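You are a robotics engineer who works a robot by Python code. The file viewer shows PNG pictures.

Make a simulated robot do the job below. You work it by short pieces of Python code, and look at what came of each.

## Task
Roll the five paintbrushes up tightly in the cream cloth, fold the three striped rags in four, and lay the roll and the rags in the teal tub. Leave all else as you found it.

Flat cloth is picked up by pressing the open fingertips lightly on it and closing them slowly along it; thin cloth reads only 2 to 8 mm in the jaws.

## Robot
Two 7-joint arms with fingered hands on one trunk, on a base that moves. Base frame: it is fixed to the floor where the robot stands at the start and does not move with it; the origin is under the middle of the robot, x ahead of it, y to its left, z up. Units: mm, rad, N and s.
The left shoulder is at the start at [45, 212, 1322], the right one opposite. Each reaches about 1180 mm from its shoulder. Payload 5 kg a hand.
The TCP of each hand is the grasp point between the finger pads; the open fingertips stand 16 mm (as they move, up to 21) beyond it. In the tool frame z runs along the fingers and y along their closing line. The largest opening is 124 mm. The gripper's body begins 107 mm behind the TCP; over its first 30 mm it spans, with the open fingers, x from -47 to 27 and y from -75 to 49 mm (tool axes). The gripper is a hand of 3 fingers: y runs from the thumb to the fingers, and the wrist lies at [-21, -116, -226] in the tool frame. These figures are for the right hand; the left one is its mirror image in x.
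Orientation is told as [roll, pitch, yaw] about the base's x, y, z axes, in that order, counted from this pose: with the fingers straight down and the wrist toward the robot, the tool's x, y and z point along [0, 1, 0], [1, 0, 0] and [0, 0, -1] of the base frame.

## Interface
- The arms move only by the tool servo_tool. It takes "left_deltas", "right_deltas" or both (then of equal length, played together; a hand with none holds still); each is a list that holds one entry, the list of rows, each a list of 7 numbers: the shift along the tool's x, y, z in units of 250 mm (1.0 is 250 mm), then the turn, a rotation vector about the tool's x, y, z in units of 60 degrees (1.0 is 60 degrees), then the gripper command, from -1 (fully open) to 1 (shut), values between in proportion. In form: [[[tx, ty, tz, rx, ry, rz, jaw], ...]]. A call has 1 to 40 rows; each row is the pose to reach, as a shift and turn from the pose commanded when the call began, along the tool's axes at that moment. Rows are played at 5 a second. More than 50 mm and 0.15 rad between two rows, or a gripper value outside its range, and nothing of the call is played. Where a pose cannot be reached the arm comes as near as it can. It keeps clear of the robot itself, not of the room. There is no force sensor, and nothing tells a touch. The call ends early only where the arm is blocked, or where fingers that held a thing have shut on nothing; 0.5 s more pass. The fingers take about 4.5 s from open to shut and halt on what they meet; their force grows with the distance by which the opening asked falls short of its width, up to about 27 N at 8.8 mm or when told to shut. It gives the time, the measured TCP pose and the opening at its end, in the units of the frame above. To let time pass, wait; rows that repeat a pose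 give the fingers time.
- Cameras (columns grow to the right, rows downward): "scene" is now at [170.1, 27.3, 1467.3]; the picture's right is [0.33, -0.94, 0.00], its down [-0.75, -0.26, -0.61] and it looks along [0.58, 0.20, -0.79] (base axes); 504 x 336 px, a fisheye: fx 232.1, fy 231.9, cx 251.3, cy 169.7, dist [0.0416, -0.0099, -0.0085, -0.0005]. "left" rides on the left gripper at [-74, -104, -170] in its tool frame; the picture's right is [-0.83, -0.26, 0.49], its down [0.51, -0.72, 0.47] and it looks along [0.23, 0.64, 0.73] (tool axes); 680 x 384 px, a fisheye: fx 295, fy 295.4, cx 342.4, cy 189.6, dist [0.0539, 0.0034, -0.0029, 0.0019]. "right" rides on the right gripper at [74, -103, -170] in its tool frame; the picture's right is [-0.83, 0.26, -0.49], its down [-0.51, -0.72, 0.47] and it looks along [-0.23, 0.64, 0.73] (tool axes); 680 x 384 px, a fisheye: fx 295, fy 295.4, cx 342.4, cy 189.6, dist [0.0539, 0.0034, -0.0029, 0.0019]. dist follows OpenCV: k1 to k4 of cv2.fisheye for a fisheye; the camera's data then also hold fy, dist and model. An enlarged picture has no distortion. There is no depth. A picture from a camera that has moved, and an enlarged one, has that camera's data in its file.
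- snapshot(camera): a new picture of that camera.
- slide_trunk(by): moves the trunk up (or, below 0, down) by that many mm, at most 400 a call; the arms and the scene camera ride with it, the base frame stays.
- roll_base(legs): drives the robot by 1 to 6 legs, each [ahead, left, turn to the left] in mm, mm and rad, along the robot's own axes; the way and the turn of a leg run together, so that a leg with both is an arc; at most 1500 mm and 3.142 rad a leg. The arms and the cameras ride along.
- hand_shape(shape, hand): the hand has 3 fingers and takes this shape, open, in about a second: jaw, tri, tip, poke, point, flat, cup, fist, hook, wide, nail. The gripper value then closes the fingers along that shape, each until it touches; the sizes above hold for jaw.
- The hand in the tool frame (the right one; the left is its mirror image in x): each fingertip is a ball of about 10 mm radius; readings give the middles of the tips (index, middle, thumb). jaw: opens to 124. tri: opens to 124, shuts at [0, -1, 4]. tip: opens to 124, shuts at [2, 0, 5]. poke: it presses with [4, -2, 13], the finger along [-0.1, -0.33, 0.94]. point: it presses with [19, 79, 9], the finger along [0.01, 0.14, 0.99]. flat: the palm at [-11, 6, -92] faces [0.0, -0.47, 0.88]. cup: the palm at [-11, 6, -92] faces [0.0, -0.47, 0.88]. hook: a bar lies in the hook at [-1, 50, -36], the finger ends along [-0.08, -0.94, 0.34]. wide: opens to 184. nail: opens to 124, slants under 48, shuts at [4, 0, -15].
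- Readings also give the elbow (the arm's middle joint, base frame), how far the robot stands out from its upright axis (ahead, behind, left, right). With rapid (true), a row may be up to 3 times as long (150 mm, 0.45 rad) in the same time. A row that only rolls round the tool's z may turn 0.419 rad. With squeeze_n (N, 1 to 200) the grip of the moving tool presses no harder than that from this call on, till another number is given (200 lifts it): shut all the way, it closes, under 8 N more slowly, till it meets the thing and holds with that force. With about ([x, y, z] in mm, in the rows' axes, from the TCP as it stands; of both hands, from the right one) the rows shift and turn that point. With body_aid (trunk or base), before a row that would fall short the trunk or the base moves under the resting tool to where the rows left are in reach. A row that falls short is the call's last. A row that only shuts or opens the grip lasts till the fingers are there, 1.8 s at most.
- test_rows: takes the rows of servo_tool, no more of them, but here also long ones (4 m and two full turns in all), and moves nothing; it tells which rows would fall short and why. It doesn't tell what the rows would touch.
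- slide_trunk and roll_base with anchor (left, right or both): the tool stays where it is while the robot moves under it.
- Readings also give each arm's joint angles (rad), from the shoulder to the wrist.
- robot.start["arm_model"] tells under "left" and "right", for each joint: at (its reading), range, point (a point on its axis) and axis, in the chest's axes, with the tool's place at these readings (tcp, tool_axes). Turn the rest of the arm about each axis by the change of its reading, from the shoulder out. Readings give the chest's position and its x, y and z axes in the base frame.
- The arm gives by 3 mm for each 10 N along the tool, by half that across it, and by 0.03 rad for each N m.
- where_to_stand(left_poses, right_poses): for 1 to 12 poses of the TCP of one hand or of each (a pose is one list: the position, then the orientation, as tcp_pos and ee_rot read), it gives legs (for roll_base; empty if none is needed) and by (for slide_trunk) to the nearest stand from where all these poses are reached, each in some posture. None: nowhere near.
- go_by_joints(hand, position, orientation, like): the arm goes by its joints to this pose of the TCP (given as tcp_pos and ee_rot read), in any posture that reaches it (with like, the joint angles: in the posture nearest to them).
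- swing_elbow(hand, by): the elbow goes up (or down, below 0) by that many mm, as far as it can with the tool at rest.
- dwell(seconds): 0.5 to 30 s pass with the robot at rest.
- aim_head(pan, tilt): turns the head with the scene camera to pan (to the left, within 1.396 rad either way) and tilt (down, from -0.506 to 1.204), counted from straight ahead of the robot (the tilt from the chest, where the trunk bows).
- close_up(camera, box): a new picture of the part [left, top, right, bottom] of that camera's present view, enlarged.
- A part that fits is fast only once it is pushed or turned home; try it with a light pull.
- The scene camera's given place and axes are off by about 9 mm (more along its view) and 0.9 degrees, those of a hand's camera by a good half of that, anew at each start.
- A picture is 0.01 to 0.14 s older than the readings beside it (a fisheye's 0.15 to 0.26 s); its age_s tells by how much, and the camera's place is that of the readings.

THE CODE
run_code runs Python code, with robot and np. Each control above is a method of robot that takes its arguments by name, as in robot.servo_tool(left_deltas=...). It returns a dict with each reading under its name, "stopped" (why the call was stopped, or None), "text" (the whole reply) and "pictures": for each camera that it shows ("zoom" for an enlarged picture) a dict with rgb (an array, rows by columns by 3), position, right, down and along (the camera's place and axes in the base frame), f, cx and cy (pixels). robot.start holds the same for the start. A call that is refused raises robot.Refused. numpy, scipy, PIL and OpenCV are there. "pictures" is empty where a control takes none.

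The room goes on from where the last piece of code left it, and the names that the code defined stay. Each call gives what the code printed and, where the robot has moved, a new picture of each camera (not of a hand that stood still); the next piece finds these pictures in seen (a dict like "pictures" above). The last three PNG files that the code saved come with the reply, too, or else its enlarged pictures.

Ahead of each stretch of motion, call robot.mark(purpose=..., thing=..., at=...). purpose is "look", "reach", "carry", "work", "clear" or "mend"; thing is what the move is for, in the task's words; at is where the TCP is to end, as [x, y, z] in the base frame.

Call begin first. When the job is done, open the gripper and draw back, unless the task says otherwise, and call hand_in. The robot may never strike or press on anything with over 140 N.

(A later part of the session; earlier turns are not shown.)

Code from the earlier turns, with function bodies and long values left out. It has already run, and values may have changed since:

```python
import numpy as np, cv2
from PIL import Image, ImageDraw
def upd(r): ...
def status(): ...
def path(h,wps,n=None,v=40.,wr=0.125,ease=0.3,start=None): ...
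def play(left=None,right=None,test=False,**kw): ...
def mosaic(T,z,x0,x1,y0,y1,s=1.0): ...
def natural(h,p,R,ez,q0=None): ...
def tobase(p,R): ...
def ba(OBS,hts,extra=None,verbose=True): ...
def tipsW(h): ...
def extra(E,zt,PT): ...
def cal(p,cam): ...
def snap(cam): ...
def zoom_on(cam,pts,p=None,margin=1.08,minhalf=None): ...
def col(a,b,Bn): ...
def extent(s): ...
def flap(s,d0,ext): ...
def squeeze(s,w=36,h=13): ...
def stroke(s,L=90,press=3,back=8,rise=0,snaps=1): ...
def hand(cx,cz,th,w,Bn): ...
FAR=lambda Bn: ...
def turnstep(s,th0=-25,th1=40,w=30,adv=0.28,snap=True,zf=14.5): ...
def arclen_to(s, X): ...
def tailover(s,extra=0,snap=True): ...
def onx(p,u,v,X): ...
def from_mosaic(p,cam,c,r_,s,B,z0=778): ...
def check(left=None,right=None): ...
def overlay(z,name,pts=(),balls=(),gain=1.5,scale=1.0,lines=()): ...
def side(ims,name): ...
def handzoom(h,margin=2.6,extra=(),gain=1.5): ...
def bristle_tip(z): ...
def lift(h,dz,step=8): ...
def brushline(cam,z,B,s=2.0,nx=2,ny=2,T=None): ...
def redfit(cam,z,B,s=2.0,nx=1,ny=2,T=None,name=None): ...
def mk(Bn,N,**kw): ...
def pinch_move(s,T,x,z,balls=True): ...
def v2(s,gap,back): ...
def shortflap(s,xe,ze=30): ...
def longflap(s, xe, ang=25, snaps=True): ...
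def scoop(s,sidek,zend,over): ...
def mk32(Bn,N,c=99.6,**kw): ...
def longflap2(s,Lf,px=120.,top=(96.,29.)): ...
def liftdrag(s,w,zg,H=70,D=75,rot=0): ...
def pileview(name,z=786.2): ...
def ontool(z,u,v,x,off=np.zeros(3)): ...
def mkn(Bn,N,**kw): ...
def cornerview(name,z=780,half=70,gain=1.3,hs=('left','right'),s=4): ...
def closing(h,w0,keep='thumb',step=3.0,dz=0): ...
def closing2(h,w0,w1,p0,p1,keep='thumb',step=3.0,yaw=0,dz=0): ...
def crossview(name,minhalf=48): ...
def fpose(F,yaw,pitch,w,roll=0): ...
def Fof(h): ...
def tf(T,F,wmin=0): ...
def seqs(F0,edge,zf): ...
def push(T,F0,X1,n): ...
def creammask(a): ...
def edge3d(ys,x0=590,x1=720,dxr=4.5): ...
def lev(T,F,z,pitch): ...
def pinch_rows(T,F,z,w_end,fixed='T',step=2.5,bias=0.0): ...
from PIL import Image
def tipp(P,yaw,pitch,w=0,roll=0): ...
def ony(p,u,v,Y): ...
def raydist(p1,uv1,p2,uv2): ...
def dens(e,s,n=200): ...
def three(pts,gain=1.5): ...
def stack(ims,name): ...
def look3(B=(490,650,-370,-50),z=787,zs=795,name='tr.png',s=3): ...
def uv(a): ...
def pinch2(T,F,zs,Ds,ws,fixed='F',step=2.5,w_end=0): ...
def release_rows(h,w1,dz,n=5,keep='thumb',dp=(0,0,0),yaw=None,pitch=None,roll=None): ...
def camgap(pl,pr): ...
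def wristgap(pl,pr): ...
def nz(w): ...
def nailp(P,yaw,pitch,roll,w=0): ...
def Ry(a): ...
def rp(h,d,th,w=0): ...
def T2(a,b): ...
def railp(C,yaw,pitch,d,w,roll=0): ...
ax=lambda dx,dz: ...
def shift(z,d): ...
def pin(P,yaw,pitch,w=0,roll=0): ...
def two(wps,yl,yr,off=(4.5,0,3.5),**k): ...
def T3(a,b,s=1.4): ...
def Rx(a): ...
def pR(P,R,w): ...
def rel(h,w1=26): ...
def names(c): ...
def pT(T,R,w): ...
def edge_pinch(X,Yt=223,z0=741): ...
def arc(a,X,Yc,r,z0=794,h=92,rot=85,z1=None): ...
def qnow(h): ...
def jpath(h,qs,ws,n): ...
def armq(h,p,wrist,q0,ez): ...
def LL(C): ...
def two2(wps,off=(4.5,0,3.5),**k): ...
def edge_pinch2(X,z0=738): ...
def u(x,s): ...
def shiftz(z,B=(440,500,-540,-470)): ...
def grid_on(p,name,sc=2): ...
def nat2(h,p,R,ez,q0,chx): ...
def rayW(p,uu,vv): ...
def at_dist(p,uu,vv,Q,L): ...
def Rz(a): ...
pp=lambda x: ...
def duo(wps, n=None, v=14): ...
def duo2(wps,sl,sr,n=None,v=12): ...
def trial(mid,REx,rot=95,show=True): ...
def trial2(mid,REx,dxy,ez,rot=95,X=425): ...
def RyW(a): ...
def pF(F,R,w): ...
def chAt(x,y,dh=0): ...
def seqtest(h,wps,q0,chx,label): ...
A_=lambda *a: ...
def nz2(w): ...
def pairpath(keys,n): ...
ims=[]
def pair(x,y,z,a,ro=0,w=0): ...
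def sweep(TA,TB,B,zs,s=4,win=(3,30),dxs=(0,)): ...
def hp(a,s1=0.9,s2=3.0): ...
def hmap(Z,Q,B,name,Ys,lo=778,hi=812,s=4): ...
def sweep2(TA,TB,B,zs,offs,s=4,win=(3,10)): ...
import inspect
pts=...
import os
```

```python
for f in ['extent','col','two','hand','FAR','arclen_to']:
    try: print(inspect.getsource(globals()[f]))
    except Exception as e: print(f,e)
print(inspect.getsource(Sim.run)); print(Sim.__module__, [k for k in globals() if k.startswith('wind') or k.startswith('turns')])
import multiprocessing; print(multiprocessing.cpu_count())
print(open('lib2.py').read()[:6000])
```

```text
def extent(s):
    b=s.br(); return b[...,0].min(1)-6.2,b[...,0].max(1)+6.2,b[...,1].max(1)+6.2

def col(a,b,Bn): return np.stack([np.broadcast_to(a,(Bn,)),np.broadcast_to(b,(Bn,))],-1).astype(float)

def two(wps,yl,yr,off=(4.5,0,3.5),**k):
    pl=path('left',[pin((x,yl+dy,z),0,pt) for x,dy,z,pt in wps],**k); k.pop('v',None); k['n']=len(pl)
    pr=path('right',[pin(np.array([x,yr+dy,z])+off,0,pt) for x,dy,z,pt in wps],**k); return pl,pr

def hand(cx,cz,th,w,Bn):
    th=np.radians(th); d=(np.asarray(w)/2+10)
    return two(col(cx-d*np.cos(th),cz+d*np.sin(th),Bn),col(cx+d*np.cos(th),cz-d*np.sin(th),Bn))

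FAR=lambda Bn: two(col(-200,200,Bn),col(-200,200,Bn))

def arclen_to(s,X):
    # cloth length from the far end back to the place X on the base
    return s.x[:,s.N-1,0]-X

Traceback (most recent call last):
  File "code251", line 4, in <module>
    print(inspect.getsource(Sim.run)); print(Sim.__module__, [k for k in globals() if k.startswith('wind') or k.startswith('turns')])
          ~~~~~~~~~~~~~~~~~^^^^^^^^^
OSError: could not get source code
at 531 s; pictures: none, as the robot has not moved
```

```python
import multiprocessing; print(multiprocessing.cpu_count())
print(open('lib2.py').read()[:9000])
```

```text
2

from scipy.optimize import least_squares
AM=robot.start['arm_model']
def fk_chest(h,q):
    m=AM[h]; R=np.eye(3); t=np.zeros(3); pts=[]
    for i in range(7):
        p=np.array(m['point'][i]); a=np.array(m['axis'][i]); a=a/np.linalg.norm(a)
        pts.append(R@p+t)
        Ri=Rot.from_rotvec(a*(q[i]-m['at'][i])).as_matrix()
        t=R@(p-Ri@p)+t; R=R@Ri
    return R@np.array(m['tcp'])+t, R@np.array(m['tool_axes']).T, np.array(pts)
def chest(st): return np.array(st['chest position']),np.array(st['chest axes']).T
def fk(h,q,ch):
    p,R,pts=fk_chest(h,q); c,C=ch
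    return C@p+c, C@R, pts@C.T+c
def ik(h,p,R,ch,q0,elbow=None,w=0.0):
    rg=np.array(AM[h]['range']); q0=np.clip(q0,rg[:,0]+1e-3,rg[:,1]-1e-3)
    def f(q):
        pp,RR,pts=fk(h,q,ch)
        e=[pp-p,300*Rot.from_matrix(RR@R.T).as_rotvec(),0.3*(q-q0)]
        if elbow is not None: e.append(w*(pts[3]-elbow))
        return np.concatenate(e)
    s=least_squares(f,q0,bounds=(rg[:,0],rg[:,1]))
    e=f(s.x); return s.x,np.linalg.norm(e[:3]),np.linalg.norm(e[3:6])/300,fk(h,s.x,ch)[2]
at 531 s; pictures: none, as the robot has not moved
```

```python
src='''
import numpy as np
from sim import Sim
def col(a,b,Bn): return np.stack([np.broadcast_to(a,(Bn,)),np.broadcast_to(b,(Bn,))],-1).astype(float)
def f2(a,b): return np.stack([a,b],1)
def FF(s,a,b): return f2(col(a[0],a[1],s.B),col(b[0],b[1],s.B))
AW=(-200,200)
def resamp(poly,N):
    poly=np.array(poly,float); d=np.r_[0,np.cumsum(np.linalg.norm(np.diff(poly,axis=0),axis=1))]
    dense=np.stack([np.interp(np.linspace(0,d[-1],6000),d,poly[:,k]) for k in (0,1)],-1)
    h=280/(N-1); out=[dense[0]]; i=0
    for n in range(N-1):
        j=i
        while j<len(dense)-1 and np.linalg.norm(dense[j]-out[-1])<h: j+=1
        p=dense[j]; e=p-out[-1]; p=out[-1]+e/np.linalg.norm(e)*h; out.append(p); i=j
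    return np.array(out)
def mkQ(Bn,N,bx=(645,657.6,670.2,682.8,695.4),onhook=False,**kw):
    s=Sim(Bn,N,np.array(bx))
    s=Sim(Bn,N,np.array(bx),**kw)
    # from the tail end inwards
    poly=[(730,1.2),(636,1.2),(629,5),(628,10),(633,16),(642,19),(700,21),(714,22),(722,16),(722,9),(714,4.2),(640,4.2)]
    P=resamp(poly,N)[::-1]
    s.x[:,:N]=P
    b=s.br(); 
    for k in range(5):
        if b[0,k,0]>P[0,0]-6: b[:,k,1]+=3
    s.run(0.4); s.snap(); return s
def ext(s):
    b=s.br(); return b[...,0].min(1)-6.2,b[...,0].max(1)+6.2,b[...,1].max(1)+6.2
def stats(s):
    c=s.br().mean(1); P=s.x[:,:s.N]-c[:,None]; a=np.unwrap(np.arctan2(P[...,1],P[...,0]),axis=1)
    return np.round(np.abs(a[:,-1]-a[:,0])/2/np.pi,2),np.round(np.ptp(s.x[:,:s.N,0],axis=1)),np.round(s.x[:,:s.N,1].max(1))
'''
open('sq.py','w').write(src)
import importlib,sys,time
sys.path.insert(0,'.')
import sq; importlib.reload(sq)
t0=time.time()
mt=np.array([0.4,0.6,0.9,0.4,0.6,0.9,0.5,0.8]); mc=np.array([0.4,0.6,0.6,0.4,0.6,0.6,0.5,0.8]); mb_=np.array([0.7,0.7,0.7,0.7,0.7,0.7,1.0,0.8]); kb=np.array([0.3,0.3,0.3,1,1,1,0.1,0.1])
s=sq.mkQ(8,19,mu_t=mt,mu_c=mc,mu_b=mb_,kb=kb)
s.setf(sq.FF(s,(742,15),(763,17)))
s.run(0.5,fing=sq.FF(s,(715,15),(736,17))); s.snap()
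s.run(0.4,fing=sq.FF(s,(695,15),(716,17))); s.snap()
s.run(0.15,fing=sq.FF(s,(695,15),(716,10.5))); 
s.run(0.5,fing=sq.FF(s,(695,15),(751,10.5))); s.snap()
s.run(0.5,fing=sq.FF(s,(695,15),(786,10.5))); s.snap()
s.run(0.2,fing=sq.FF(s,(705,60),(786,60))); s.setf(sq.FF(s,sq.AW,sq.AW)); s.run(0.4); s.snap()
s.draw('s.png',[f'{a},{b},{c},{d}' for a,b,c,d in zip(mt,mc,mb_,kb)],w=170,hh=62,sc=1.5); print(time.time()-t0,sq.stats(s))
```

```text
4.0486531257629395 (array([1.4, 1.4, 1.4, 1.4, 1.4, 1.4, 1.4, 1.4]), array([ 95.,  96., 102., 100., 100., 101.,  93.,  96.]), array([20., 20., 20., 20., 20., 20., 21., 20.]))
at 531 s; pictures: s.png
```

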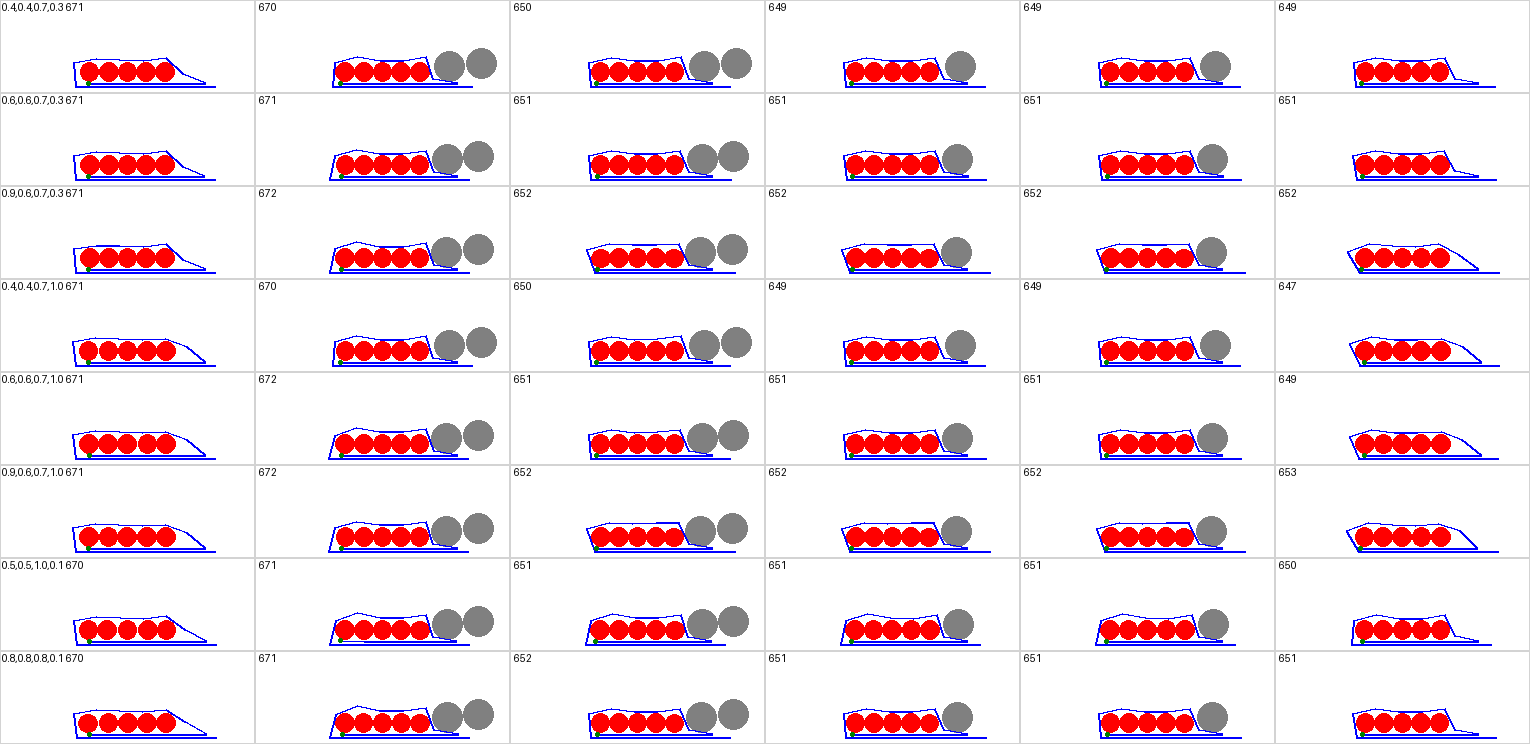

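View /workdir/runs/start0/z4.png

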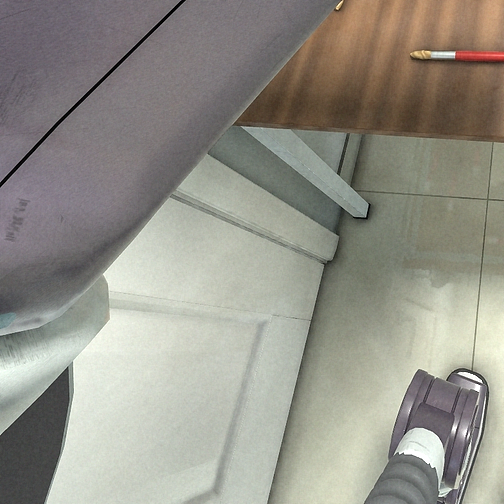

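```python
import glob,json
fs=sorted(glob.glob('pics/*.png'),key=lambda f:int(os.path.basename(f).split('_')[0]))
print(len(fs)); print(json.load(open(fs[-1][:-4]+'.json')))
sc_=[f for f in fs if f.endswith('_scene.png')]; print(len(sc_))
rt_=[f for f in fs if f.endswith('_right.png')]; print(len(rt_))
def sheet(files,name,cols=6,w=300,gain=1.3):
    ims=[]
    for f in files:
        im=Image.open(f).convert('RGB'); im=im.resize((w,int(im.height*w/im.width))); im=Image.fromarray(np.clip(np.array(im)*gain,0,255).astype(np.uint8)); ImageDraw.Draw(im).text((2,2),os.path.basename(f),fill=(255,255,0)); ims.append(im)
    h=max(i.height for i in ims); o=Image.new('RGB',(cols*w,h*((len(ims)+cols-1)//cols)))
    for k,i in enumerate(ims): o.paste(i,((k%cols)*w,(k//cols)*h))
    o.save(name)
sheet(rt_[::max(1,len(rt_)//54)],'s.png')
```

```text
1662
{'position': [711.6, -258.2, 1488.9], 'right': [0.9951, -0.099, -0.0001], 'down': [-0.0624, -0.6265, -0.7769], 'along': [0.0768, 0.7731, -0.6296], 'f': 1265.5, 'cx': -47.9, 'cy': 101.6, 'age_s': 0.249}
246
324
at 531 s; pictures: s.png
```

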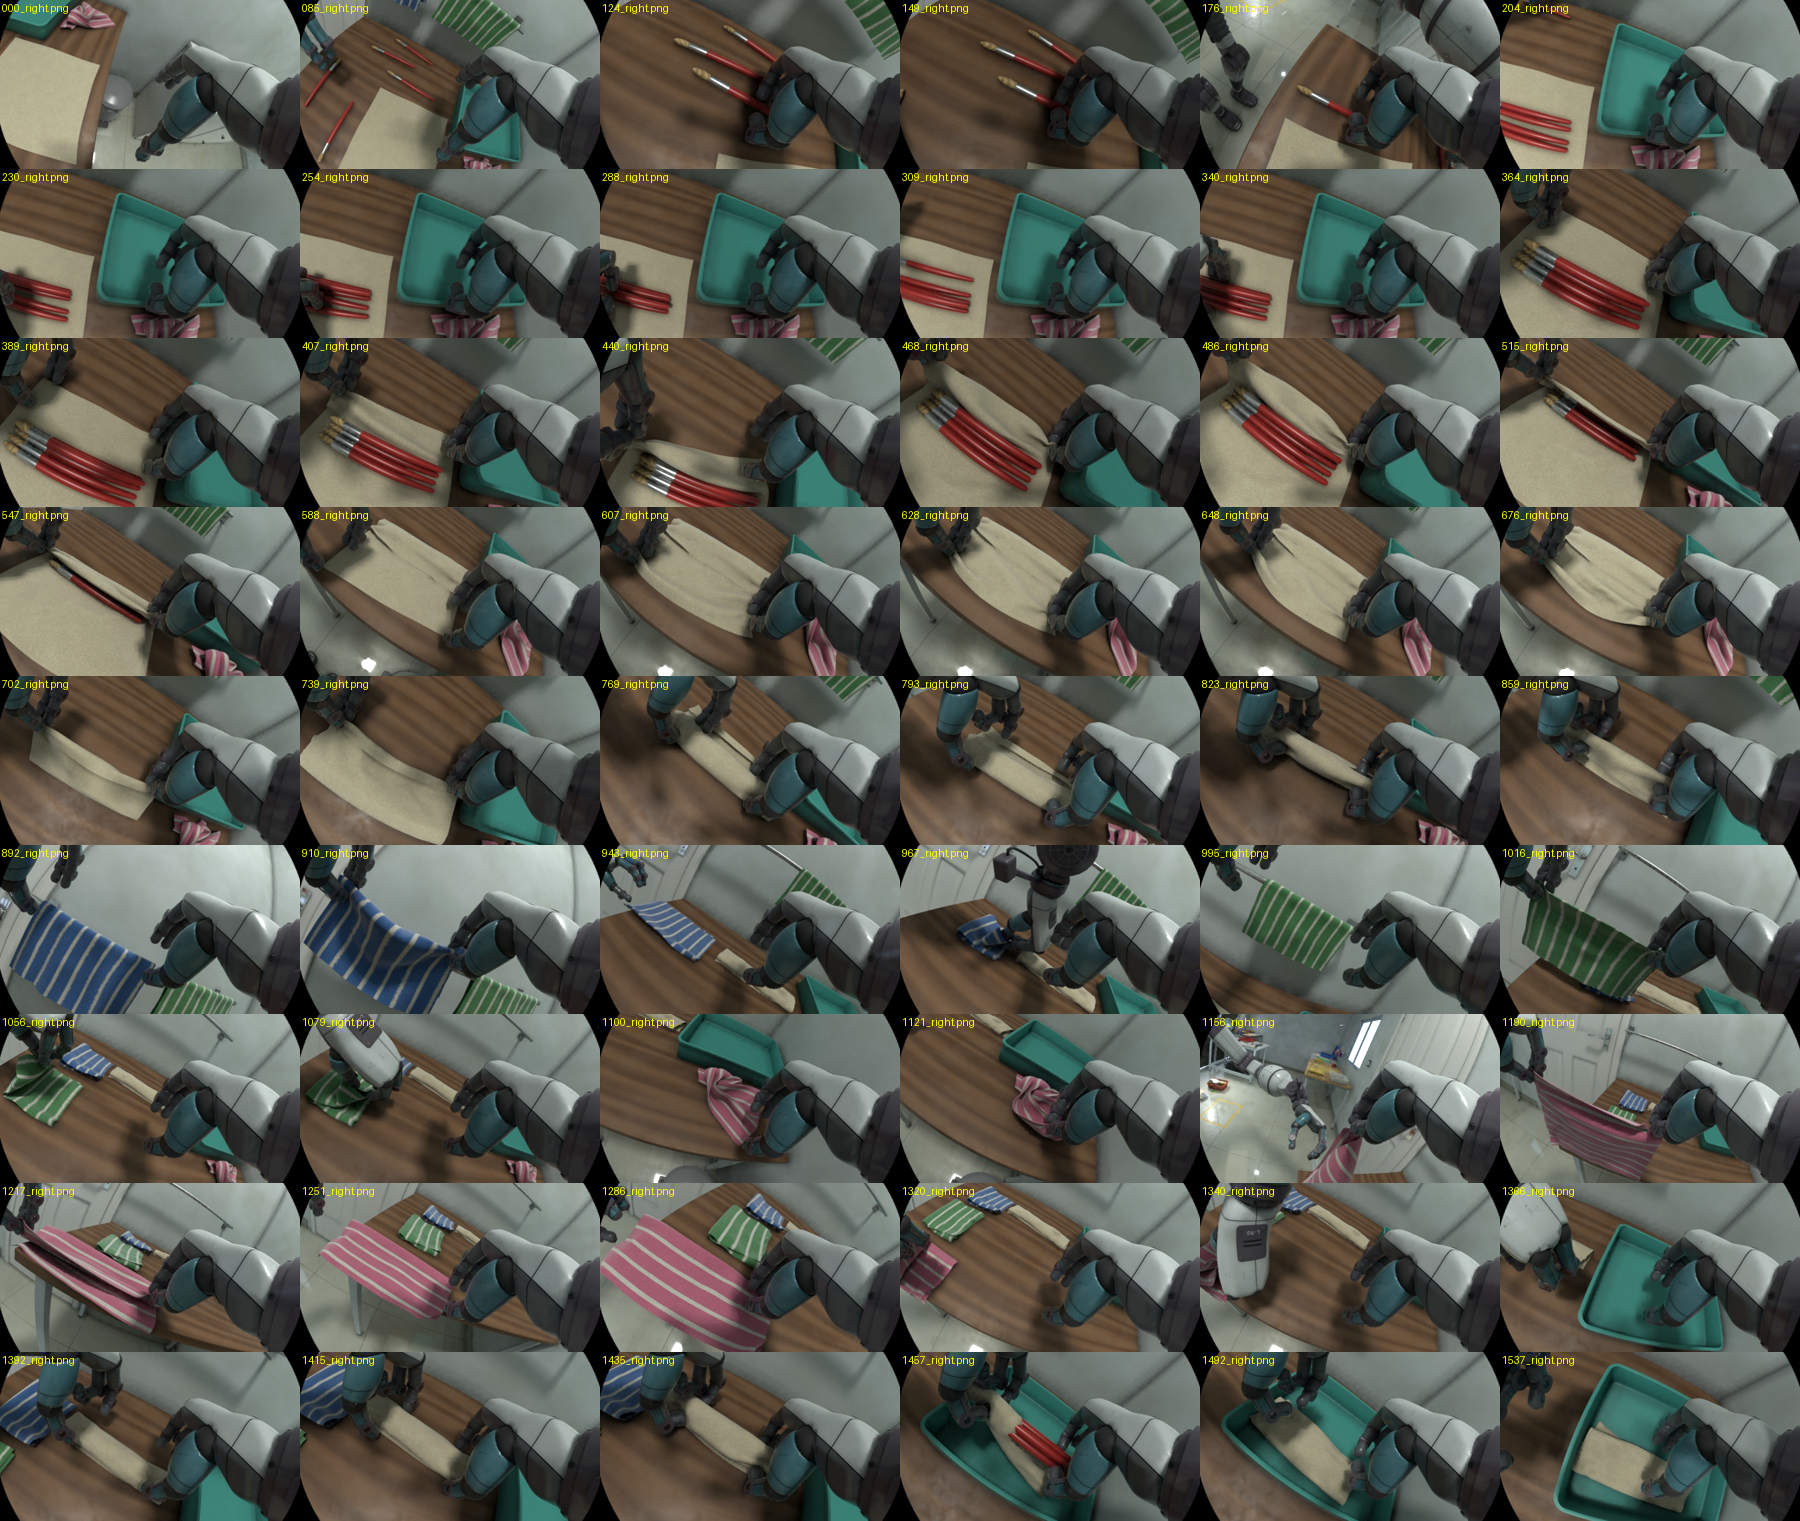

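```python
num=lambda f:int(os.path.basename(f).split('_')[0])
sel=[f for f in fs if 1444<=num(f)<=1470]; print([os.path.basename(f) for f in sel])
sheet(sel[:24],'s.png',cols=4,w=450)
sel=[f for f in fs if 735<=num(f)<=872 and f.endswith('_zoom.png')]; print(len(sel))
sheet(sel[::3][:30],'s0.png',cols=6,w=300)
```

```text
['1444_zoom.png', '1445_left.png', '1446_zoom.png', '1447_scene.png', '1448_zoom.png', '1449_left.png', '1449_right.png', '1449_scene.png', '1451_scene.png', '1451_right.png', '1451_left.png', '1452_scene.png', '1453_zoom.png', '1454_right.png', '1455_zoom.png', '1457_right.png', '1458_zoom.png', '1459_left.png', '1460_zoom.png', '1461_scene.png', '1462_zoom.png', '1463_scene.png', '1463_right.png', '1463_left.png', '1464_left.png', '1465_zoom.png', '1466_right.png', '1467_zoom.png', '1468_scene.png', '1469_zoom.png', '1470_right.png']
69
at 531 s; pictures: s0.png
```

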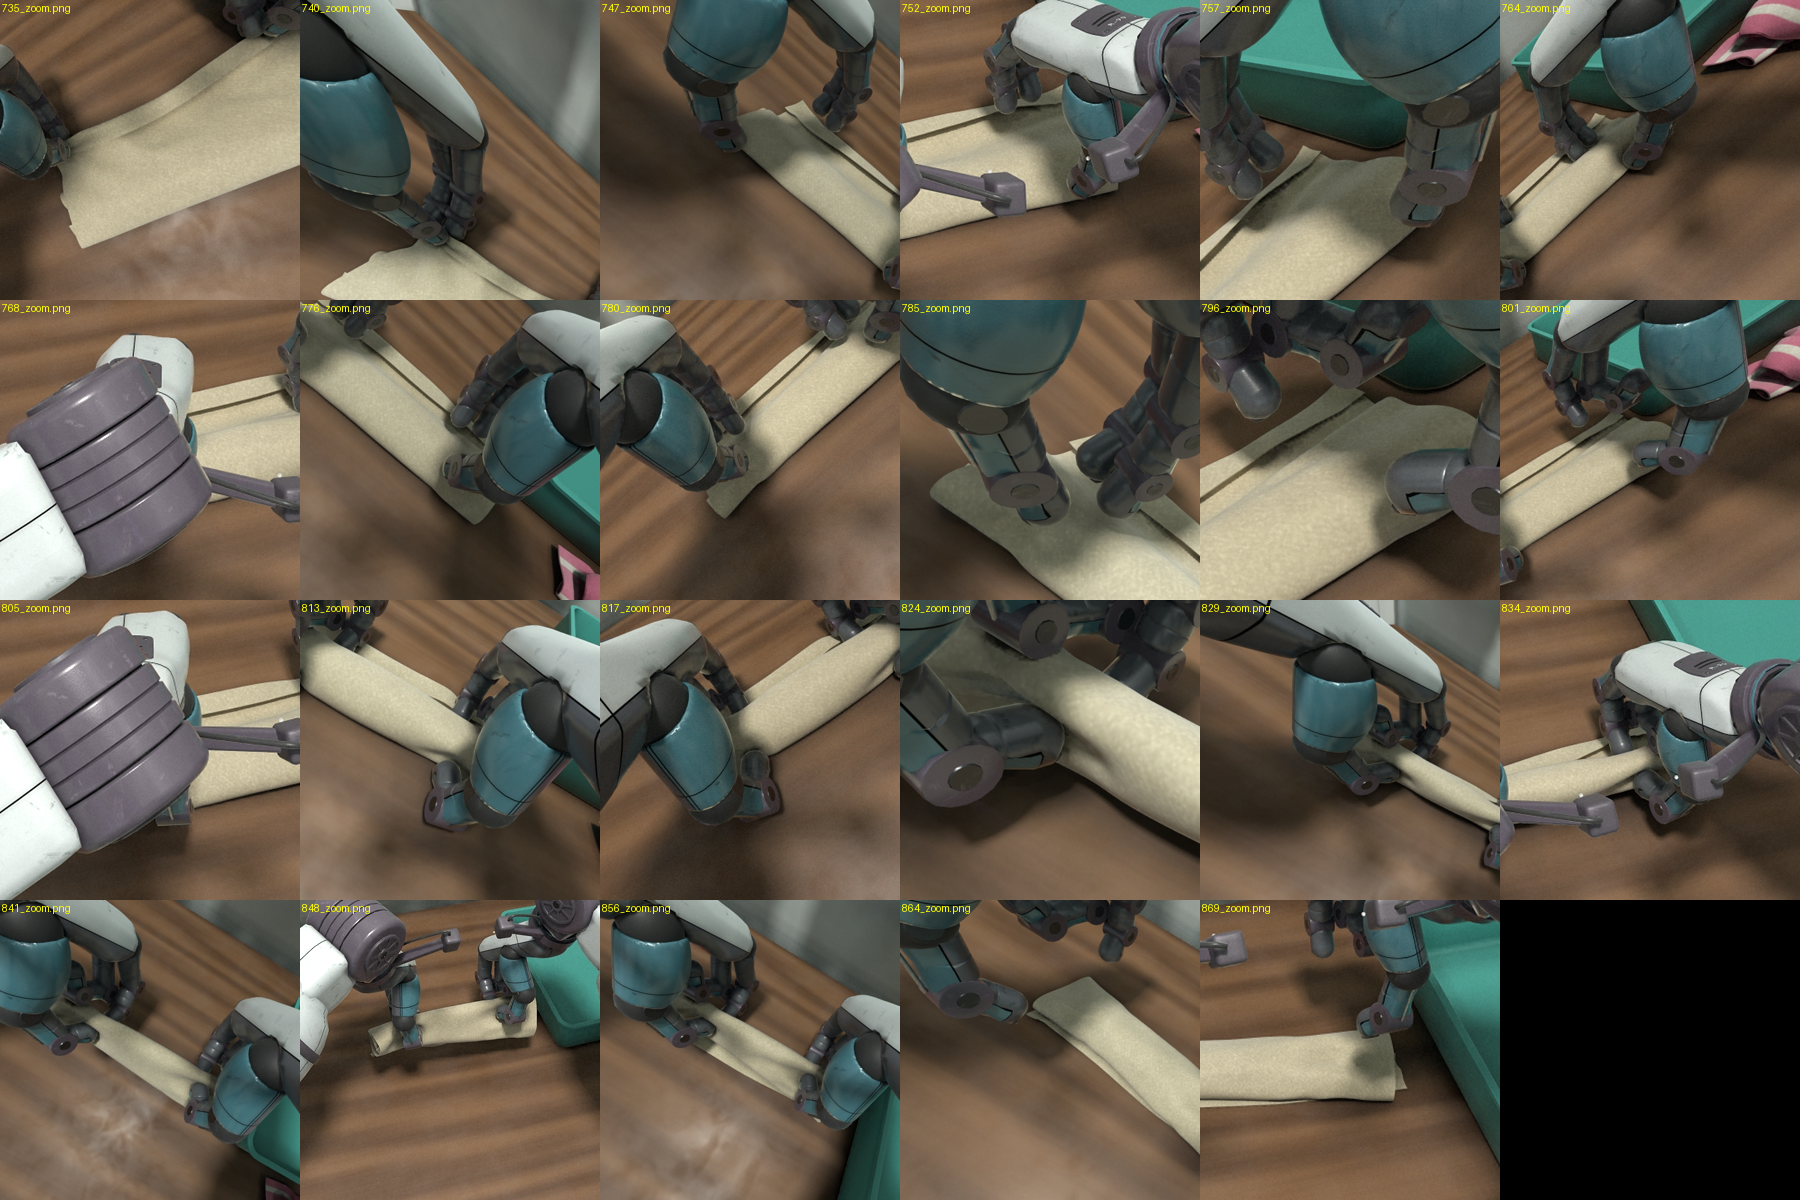

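View /workdir/runs/start0/s.png

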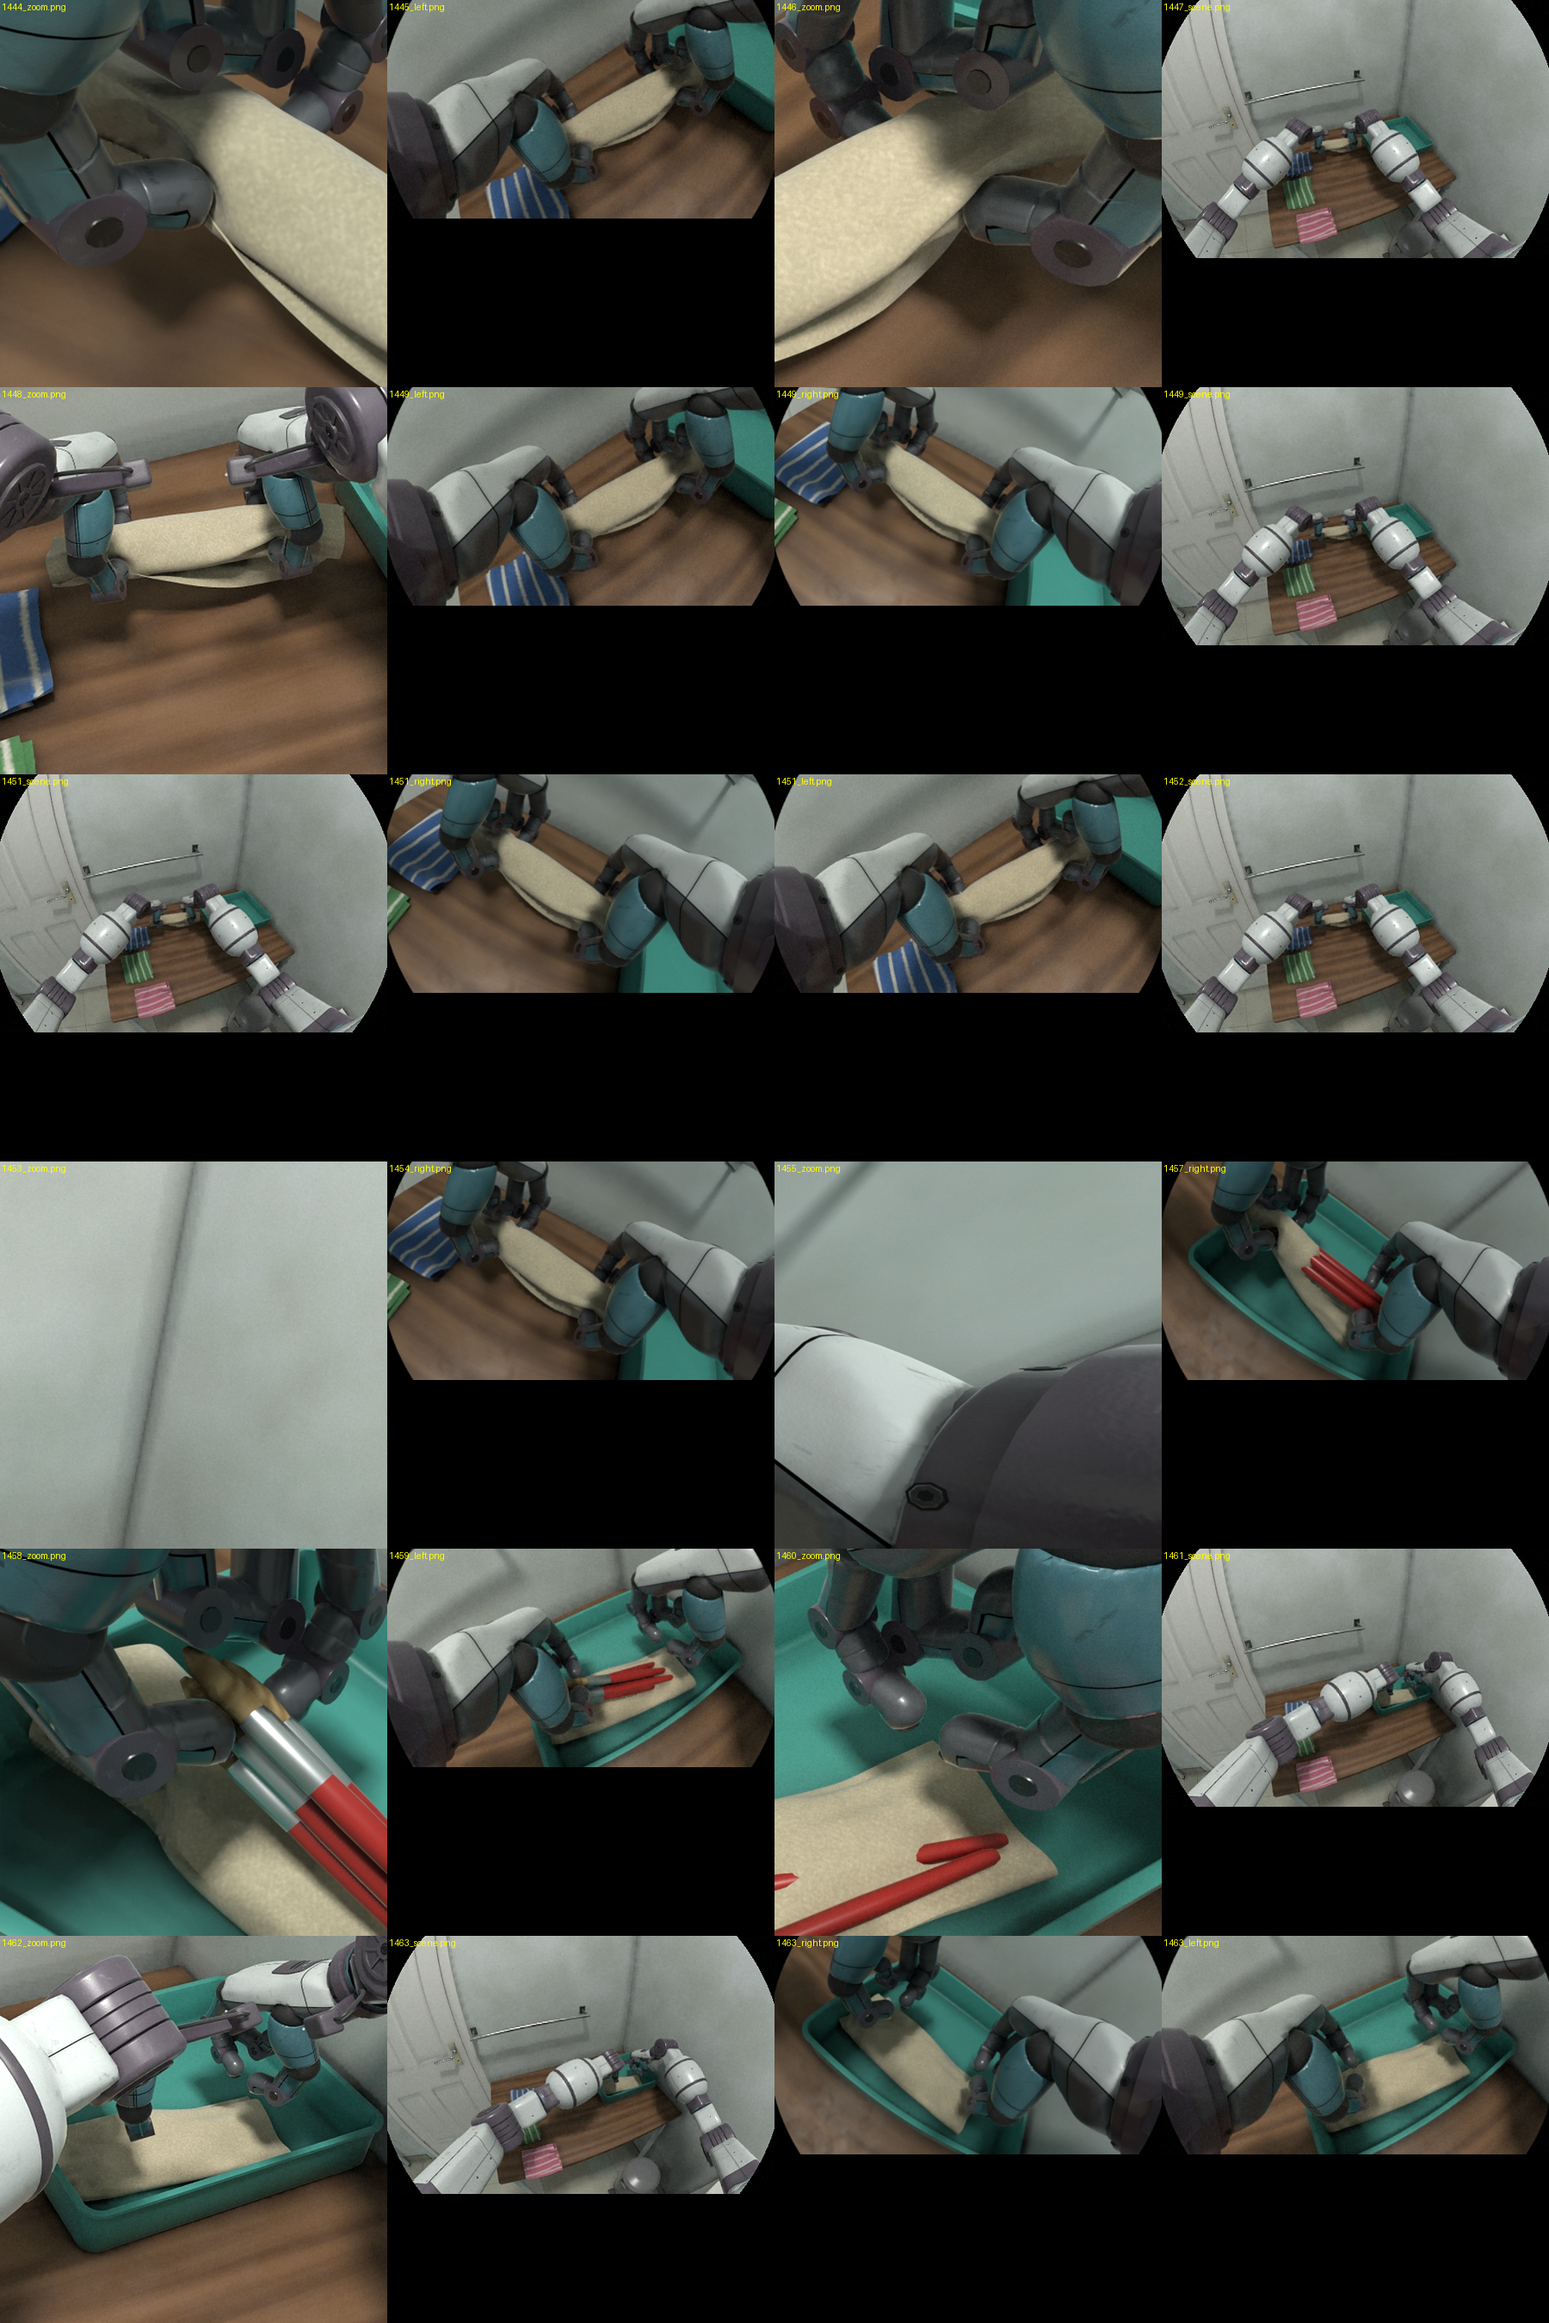

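```python
src0=open('sim.py').read()
src0=src0.replace("        if s.pin is not None: f[:,0]+=","""        for X0,sg in ((595.,1),(857.,-1)):
            pen=s.r-(x[...,0]-X0)*sg; act=(pen>0)&(x[...,1]<55)&(pen<8); fn=np.maximum(0,3e6*pen-200*v[...,0]*sg)*act; f[...,0]+=sg*fn; f[...,1]+=np.clip(-3000*v[...,1],-s.mu_t*fn,s.mu_t*fn)
        if s.pin is not None: f[:,0]+=""")
src0=src0.replace("s.w+=dt*tq*s.Ii-dt*s.w*8","s.w+=dt*tq*s.Ii-dt*s.w*8;s.w-=np.clip(s.w,-s.rf*dt,s.rf*dt)").replace("s.cnt=0\n    def cand","s.cnt=0;s.rf=0.\n    def cand")
open('simw.py','w').write(src0)
src=open('sq.py').read().replace('from sim import','from simw import')
src+='''
def mkV(Bn,N,kind,**kw):
    bx=np.array((642,654.6,667.2,679.8,692.4))
    s=Sim(Bn,N,bx,**kw); s.rf=150.
    base=[(728,1.2),(634,1.2),(627,4),(626,9),(631,16),(640,19.5)]
    if kind=='over': poly=base+[(655,22),(712,25),(721,23),(723,19),(715,16.6),(600,16.6)]
    elif kind=='under':
        poly=base+[(700,20),(714,22),(722,16),(722,9),(714,4.0),(600,4.0)]
    P=resamp(poly,N); s.x[:,:N]=P; b=s.br()
    if kind=='under':
        for k in range(5):
            if b[0,k,0]>P[-1,0]-7: b[:,k,1]+=3
    s.run(0.4); s.snap(); return s
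def moves(s,pts,v=200.,snapat=()):
    for k,p in enumerate(pts):
        p=col(p[0],p[1],s.B); d=np.linalg.norm(p-(s.x[:,0] if s.pin is None else s.pin),axis=-1).max()
        s.run(max(0.08,d/v),pin=p)
        if k in snapat: s.snap()
'''
open('sq.py','w').write(src)
import simw; importlib.reload(simw); importlib.reload(sq)
t0=time.time()
mt=np.array([0.4,0.6,0.9,0.4,0.6]); mc=np.array([0.4,0.6,0.6,0.4,0.6]); mb_=np.array([0.5,0.7,0.7,0.7,0.7]); kb=np.array([0.3,0.3,0.3,1,1])
ims=[]
for kind in ('over','under'):
    s=sq.mkV(5,19,kind,mu_t=mt,mu_c=mc,mu_b=mb_,kb=kb)
    sq.moves(s,[(760,8),(830,20),(850,60),(860,100),(865,130),(870,160)],snapat=(1,2,3,4,5))
    s.draw('t.png',[f'{a},{b},{c},{d}' for a,b,c,d in zip(mt,mc,mb_,kb)],w=170,hh=75,sc=1.5); ims.append(Image.open('t.png').copy())
stack(ims,'s.png'); print(time.time()-t0)
```

```text
Traceback (most recent call last):
  File "code257", line 28, in <module>
    import simw; importlib.reload(simw); importlib.reload(sq)
                                         ~~~~~~~~~~~~~~~~^^^^
ImportError: module sq not in sys.modules
at 531 s; pictures: none, as the robot has not moved
```

```python
import types
def loadmod():
    m=types.SimpleNamespace(); g={}
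    exec(open('simw.py').read(),g); exec(open('sq.py').read().replace('from simw import Sim',''),g)
    m.__dict__.update(g); return m
sq=loadmod()
t0=time.time()
mt=np.array([0.4,0.6,0.9,0.4,0.6]); mc=np.array([0.4,0.6,0.6,0.4,0.6]); mb_=np.array([0.5,0.7,0.7,0.7,0.7]); kb=np.array([0.3,0.3,0.3,1,1])
ims=[]
for kind in ('over','under'):
    s=sq.mkV(5,19,kind,mu_t=mt,mu_c=mc,mu_b=mb_,kb=kb)
    sq.moves(s,[(760,8),(830,20),(850,60),(860,100),(865,130),(870,160)],snapat=(1,2,3,4,5))
    s.draw('t.png',[f'{a},{b},{c},{d}' for a,b,c,d in zip(mt,mc,mb_,kb)],w=170,hh=75,sc=1.5); ims.append(Image.open('t.png').copy())
stack(ims,'s.png'); print(time.time()-t0)
```

```text
4.5142412185668945
at 531 s; pictures: t.png, s.png
```

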